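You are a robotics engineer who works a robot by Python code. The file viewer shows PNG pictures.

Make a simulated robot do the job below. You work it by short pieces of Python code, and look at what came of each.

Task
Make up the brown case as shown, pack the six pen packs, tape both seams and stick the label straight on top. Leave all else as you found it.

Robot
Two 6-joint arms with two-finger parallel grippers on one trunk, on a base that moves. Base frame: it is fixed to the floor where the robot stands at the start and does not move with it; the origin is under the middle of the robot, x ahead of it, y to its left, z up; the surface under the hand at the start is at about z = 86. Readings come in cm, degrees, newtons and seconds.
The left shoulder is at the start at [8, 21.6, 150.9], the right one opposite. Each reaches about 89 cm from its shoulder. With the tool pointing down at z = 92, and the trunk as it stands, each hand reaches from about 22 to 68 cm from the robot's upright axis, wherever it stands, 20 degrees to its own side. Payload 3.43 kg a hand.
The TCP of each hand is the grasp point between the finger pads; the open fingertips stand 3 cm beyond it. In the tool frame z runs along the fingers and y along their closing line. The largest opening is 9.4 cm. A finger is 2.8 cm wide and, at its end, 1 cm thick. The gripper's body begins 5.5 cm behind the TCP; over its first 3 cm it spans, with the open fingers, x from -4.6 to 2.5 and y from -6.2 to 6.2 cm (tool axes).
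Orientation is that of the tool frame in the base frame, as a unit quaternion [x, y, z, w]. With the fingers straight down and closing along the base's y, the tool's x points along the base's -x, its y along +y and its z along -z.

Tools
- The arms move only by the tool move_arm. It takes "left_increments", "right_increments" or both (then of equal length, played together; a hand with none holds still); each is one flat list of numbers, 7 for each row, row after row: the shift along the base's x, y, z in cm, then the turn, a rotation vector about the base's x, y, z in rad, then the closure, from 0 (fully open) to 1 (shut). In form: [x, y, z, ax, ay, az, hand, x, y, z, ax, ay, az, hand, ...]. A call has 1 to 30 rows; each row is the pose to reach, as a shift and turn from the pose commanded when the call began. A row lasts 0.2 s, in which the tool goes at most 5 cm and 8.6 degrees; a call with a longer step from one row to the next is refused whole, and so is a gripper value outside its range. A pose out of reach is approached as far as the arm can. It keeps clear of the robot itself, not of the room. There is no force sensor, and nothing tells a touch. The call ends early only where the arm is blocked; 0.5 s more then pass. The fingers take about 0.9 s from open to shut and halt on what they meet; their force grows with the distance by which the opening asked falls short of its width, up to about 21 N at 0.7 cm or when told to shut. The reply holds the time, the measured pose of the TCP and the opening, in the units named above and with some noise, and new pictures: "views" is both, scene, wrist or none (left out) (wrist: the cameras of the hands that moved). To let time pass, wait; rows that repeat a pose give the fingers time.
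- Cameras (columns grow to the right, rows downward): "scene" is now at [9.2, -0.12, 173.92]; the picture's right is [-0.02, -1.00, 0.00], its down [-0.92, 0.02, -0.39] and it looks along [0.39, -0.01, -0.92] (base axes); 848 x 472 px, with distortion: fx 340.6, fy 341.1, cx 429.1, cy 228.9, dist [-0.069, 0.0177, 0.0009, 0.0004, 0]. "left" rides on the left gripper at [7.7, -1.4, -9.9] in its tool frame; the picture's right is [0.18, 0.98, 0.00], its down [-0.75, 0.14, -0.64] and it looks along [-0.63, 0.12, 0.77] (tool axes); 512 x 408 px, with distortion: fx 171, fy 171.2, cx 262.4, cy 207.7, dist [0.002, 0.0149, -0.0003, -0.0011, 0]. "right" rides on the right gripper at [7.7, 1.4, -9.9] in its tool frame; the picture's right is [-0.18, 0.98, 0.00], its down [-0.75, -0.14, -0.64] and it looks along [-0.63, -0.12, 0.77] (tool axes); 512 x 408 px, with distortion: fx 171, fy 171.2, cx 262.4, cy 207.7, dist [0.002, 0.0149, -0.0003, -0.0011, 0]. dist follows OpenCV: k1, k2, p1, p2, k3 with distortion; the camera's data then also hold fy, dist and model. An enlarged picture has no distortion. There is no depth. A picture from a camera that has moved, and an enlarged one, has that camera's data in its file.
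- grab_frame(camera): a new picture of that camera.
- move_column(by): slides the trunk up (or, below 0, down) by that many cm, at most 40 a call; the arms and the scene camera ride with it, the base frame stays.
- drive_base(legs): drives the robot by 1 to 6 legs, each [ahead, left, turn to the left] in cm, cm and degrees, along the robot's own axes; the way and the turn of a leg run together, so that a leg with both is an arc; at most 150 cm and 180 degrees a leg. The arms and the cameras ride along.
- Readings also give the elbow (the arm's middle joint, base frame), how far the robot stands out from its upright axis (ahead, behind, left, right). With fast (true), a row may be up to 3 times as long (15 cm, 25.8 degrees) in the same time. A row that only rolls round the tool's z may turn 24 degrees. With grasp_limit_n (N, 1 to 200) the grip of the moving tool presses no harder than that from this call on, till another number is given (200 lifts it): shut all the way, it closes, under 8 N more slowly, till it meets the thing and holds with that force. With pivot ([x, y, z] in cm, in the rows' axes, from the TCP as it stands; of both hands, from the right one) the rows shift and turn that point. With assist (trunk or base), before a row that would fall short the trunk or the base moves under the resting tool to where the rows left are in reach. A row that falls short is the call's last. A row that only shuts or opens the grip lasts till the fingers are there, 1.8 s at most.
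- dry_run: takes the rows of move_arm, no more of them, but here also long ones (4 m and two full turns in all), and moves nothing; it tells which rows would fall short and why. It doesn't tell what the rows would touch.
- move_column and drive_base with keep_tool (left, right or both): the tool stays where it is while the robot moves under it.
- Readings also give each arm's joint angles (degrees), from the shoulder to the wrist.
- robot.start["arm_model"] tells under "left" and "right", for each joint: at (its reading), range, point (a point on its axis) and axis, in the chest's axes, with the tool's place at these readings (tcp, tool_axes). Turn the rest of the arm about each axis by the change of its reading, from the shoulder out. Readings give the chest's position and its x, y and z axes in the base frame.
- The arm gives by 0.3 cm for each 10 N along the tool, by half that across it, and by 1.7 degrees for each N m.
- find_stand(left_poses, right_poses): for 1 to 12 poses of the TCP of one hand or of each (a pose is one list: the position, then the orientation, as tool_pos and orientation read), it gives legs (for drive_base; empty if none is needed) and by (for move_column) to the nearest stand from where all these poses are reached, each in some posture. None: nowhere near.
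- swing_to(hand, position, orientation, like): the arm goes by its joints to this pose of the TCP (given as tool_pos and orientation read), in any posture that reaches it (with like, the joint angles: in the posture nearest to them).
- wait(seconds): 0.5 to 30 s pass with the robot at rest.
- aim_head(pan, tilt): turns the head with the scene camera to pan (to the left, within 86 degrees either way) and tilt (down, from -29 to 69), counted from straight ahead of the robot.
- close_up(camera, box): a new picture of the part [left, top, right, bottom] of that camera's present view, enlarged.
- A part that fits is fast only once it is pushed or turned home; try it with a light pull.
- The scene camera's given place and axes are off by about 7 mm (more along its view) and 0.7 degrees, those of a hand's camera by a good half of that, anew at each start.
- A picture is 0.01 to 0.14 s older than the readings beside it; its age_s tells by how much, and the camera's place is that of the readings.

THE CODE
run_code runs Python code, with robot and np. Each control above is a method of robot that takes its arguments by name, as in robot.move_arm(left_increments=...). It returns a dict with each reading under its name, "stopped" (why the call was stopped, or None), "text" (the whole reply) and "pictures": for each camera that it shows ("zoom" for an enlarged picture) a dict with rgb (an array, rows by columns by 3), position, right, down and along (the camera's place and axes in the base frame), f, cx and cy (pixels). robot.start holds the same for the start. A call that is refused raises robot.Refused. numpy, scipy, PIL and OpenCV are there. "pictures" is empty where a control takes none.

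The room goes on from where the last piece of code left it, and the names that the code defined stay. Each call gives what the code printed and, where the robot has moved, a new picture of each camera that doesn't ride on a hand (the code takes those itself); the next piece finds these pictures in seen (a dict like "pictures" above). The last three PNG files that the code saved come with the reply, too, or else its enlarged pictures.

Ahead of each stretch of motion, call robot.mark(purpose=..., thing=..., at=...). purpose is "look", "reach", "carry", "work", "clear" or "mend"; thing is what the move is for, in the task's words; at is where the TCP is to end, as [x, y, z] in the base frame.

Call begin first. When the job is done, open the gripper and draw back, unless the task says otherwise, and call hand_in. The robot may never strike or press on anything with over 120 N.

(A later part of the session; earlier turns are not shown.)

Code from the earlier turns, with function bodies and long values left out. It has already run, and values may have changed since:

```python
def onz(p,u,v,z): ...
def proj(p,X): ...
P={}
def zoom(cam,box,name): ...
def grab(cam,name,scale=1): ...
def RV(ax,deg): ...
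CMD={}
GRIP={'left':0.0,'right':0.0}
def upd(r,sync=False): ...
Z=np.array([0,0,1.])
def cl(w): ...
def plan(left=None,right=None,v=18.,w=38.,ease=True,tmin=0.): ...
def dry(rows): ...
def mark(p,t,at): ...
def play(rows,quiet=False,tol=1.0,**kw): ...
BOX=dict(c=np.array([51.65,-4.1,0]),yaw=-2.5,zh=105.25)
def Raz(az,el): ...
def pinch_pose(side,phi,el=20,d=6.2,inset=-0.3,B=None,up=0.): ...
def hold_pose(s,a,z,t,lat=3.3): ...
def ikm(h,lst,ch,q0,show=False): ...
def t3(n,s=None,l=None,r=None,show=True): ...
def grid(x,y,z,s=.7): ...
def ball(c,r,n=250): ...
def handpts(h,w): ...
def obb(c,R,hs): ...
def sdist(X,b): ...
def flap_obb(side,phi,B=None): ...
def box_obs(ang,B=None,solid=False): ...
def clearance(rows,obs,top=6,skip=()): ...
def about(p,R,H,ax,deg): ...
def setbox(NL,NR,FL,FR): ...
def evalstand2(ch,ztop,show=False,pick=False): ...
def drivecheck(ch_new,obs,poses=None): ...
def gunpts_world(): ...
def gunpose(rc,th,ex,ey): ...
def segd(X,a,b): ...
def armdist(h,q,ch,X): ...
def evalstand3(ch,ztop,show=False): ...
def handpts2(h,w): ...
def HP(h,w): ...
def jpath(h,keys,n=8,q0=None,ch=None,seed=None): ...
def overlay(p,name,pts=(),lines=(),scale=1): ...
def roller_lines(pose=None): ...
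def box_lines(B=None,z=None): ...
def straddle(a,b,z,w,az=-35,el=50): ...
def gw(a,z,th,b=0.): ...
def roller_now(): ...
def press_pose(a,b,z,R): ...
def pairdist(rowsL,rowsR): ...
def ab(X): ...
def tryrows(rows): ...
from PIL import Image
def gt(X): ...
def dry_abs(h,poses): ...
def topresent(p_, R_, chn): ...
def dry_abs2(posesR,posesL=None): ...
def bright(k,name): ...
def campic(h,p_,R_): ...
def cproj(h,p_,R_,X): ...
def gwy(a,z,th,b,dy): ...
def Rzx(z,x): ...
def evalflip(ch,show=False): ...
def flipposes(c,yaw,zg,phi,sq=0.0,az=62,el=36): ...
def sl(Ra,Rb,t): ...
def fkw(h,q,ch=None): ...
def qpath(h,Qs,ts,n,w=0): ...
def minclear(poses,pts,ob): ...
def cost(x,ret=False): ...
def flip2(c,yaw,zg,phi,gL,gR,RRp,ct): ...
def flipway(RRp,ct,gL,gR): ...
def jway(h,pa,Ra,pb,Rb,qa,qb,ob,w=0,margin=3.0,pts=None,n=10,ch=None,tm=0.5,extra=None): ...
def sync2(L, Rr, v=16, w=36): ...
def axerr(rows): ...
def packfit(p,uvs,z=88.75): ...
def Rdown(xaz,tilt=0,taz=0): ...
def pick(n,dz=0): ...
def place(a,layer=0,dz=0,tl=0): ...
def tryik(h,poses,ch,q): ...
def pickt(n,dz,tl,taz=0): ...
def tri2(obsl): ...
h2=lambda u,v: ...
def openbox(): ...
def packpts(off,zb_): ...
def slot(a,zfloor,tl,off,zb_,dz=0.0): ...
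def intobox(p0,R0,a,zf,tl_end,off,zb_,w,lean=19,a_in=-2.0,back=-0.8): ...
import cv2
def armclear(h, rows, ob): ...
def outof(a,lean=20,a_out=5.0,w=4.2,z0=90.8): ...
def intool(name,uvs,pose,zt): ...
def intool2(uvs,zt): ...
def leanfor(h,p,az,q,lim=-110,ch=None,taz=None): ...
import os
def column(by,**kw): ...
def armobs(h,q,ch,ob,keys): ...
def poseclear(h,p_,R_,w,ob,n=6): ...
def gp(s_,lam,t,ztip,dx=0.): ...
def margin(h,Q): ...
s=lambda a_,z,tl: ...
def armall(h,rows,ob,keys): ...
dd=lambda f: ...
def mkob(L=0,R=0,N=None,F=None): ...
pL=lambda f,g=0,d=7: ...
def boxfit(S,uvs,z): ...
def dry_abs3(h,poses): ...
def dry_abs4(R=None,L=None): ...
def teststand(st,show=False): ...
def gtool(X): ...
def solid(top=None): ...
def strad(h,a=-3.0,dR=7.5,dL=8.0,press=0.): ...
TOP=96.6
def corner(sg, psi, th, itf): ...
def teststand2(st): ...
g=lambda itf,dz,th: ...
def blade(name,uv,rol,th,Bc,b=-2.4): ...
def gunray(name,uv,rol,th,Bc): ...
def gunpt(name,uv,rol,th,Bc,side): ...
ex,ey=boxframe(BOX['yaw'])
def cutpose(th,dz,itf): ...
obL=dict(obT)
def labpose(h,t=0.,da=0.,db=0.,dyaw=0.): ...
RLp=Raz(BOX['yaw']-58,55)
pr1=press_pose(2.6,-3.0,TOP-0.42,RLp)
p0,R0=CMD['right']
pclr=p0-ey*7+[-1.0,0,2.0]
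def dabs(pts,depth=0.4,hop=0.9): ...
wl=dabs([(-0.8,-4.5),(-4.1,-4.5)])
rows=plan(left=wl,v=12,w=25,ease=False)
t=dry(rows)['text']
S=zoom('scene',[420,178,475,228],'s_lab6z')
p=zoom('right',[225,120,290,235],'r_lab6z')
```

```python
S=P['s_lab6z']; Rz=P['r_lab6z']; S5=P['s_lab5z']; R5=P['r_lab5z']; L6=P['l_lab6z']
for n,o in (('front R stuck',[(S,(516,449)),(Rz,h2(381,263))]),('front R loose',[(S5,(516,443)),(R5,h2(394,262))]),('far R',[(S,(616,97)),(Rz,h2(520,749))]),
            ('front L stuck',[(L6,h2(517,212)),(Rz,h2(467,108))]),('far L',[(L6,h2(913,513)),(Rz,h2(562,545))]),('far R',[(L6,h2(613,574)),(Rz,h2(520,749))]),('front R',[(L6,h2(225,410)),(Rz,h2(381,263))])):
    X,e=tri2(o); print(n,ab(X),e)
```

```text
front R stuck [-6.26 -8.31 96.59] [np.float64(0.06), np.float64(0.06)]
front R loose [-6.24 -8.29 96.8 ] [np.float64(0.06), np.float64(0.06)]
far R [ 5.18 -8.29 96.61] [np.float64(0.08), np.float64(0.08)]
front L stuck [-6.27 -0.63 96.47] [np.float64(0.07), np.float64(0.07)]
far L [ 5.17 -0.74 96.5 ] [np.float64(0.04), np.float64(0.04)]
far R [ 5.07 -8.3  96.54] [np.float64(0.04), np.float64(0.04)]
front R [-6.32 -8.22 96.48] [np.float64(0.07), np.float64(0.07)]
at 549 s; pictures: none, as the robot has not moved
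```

```python
l0=CMD['left']; r0=CMD['right']
RLe=Raz(BOX['yaw']-45,42)
wl=[(l0[0]+[0,0.3,3.0],l0[1],0.5),(l0[0]+[-3,5,8],sl(l0[1],RLe,0.5),5),(np.array([40,5,111.]),RLe,9.4)]
wr=[(r0[0]+[-0.5,-1,0.5],r0[1],2.5),(r0[0]+[-3,-4,3],r0[1],6),(np.array([40,-36,107.]),RV(Z,-12)@r0[1],9.4)]
rows=plan(left=wl,right=wr,v=16,w=30); t=dry(rows)['text']; clearance(rows,{k:v for k,v in dict(obL,box=solid()).items() if k!='label'},5); assert 'every row' in t
mark('clear','label',wl[-1][0]); play(rows)
upd(robot.wait(seconds=1.5))
zoom('scene',[355,135,545,295],'s_final'); zoom('scene',[415,172,480,232],'s_final_label'); grab('left','l_final',2)
```

```text
every row is in reach
  clear ('left', 'finger', 'box') (-0.2, 0)
  clear ('left', 'cam', 'box') (4.6, 0)
  clear ('right', 'finger', 'box') (5.0, 0)
  clear ('left', 'body', 'box') (6.1, 0)
  clear ('right', 'body', 'bar') (7.4, 0)
left [ 40.2    5.23 111.4 ] err [0.2  0.23 0.4 ] rot [ 0.3 -0.5  0.1] w 9.15 q [6.4, 24.1, 0.0, 117.8, 51.6, -113.5, -41.1]
right [ 40.09 -36.06 107.1 ] err [ 0.09 -0.06  0.1 ] rot [-0.1 -0.   0.6] w 9.33 q [45.6, -3.1, 0.0, 122.5, 88.1, -103.3, 28.4]
t 552.2 chest [-7.81, -22.94, 134.03] stopped None
at 554 s; pictures: scene, s_final.png, s_final_label.png, l_final.png
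```

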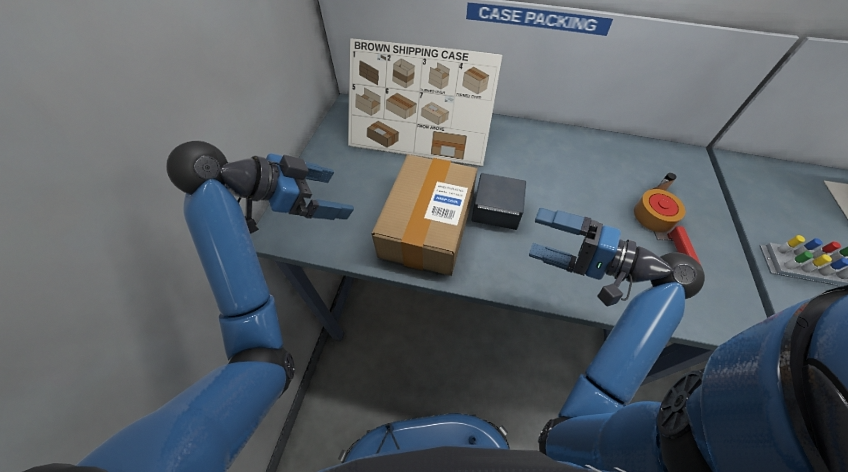

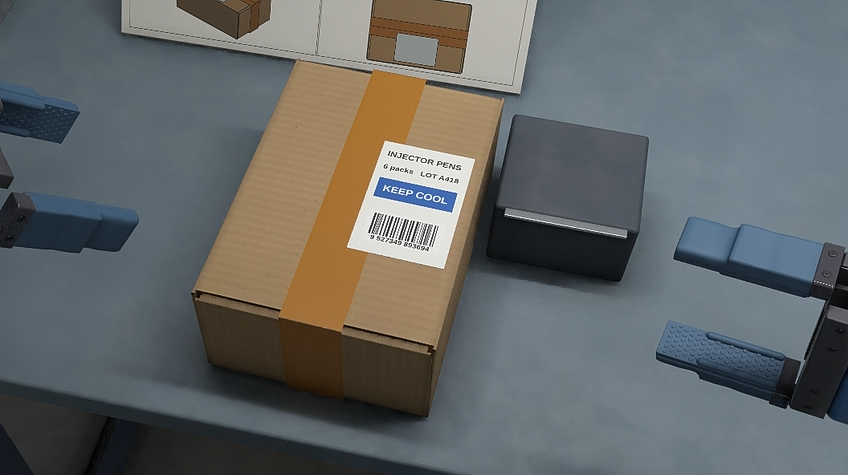

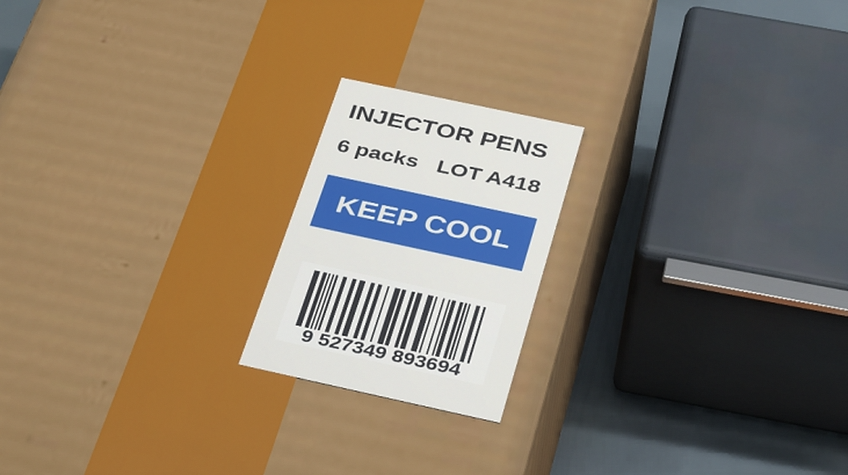

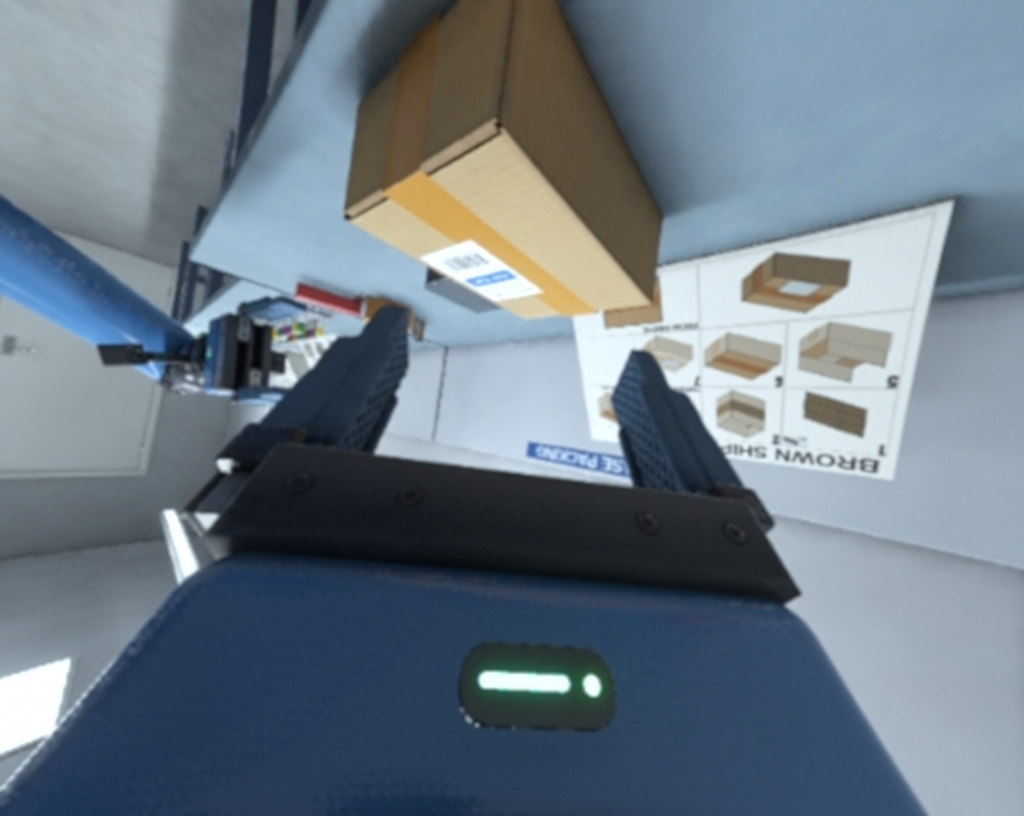

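```python
S=P['s_final']
cb=boxfit(S,[(298,60),(503,99),(434,347),(194,292)],96.55)
cl_=boxfit(P['s_final_label'],[(341,77),(584,127),(500,423),(239,363)],96.6)
d=cl_-cb; print('label from the middle of the top',round(d@ex,2),round(d@ey,2))
now=grab('scene','s_end'); os.remove('s_end.png'); s0=robot.start['pictures']['scene']
pts=np.array([onz(now,348,145,86.5),onz(now,484,165,86.5),onz(now,481,174,93.3),onz(now,526,180,93.3),onz(now,662,203,92.2),onz(now,670,177,92)])
print(pts.round(1))
im=s0['rgb'].copy()
for u,v in proj(s0,pts): cv2.circle(im,(int(round(u)),int(round(v))),3,(0,255,0),1)
Image.fromarray(im).resize((1696,944),Image.LANCZOS).save('cmp.png')
```

```text
c [ 54.08 -11.34  96.55] yaw -5.43 -5.07 L 25.92 W 18.45
c [ 53.44 -15.8   96.6 ] yaw -5.44 -5.7 L 11.52 W 7.68
label from the middle of the top -0.22 -4.5
[[ 79.4  18.9  86.5]
 [ 77.9 -23.9  86.5]
 [ 67.3 -23.1  93.3]
 [ 67.3 -34.9  93.3]
 [ 66.9 -70.5  92.2]
 [ 77.4 -75.   92. ]]
at 554 s; pictures: cmp.png
```

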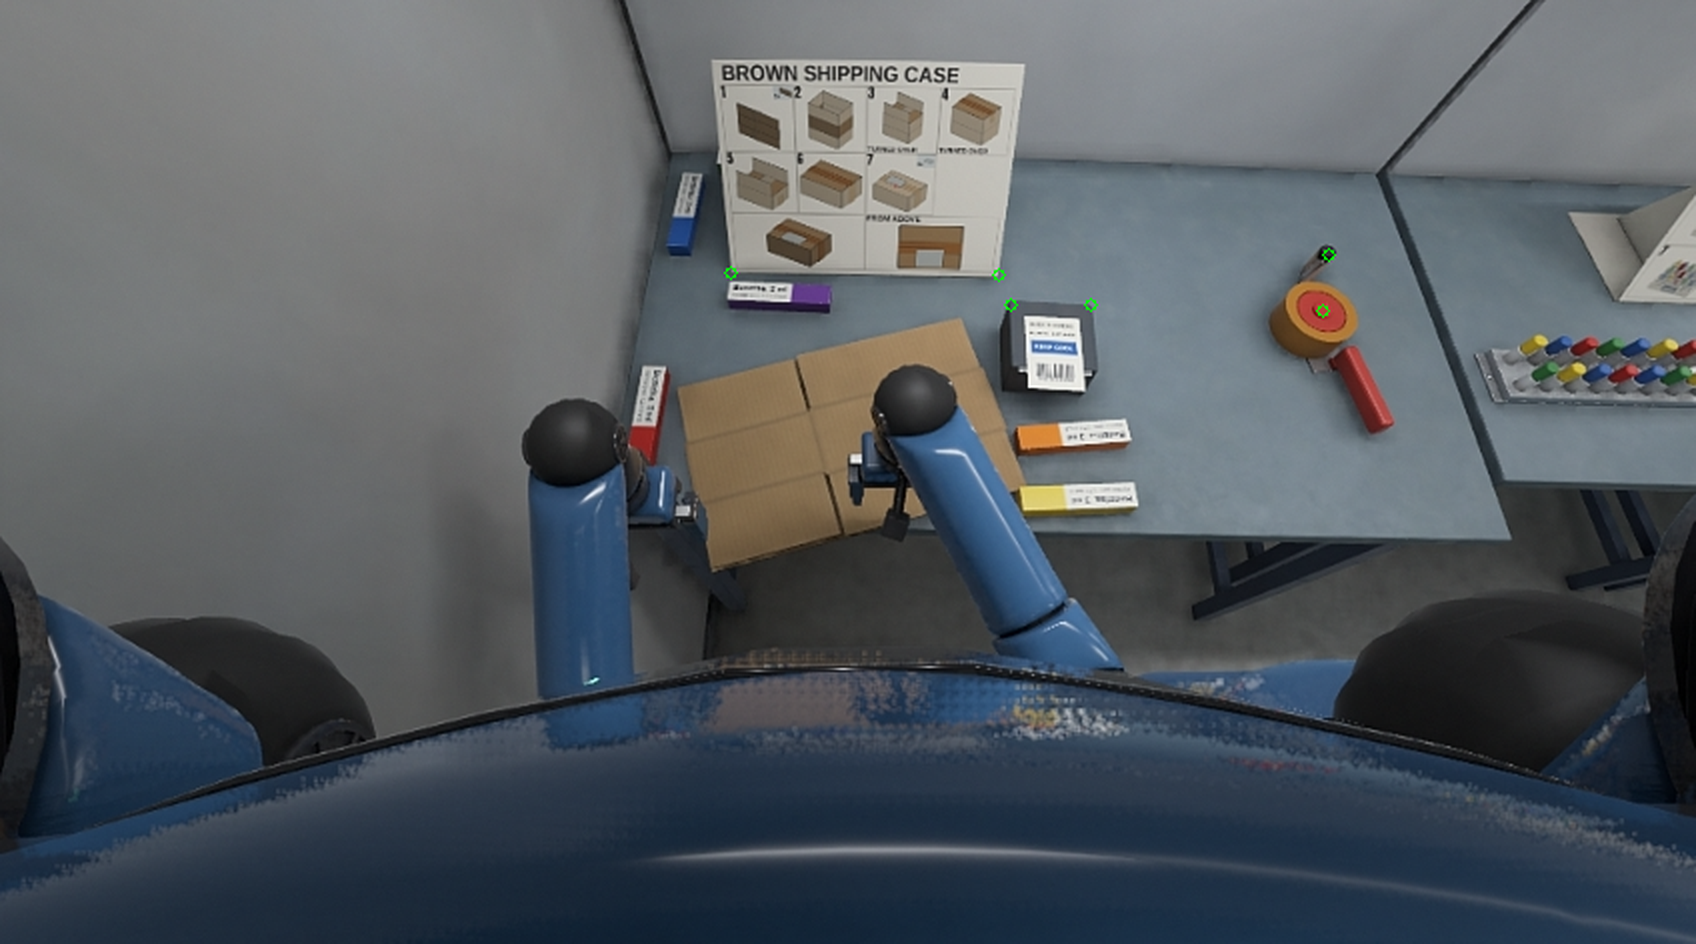

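Request:
hand_in()

```text
Handed in.
```

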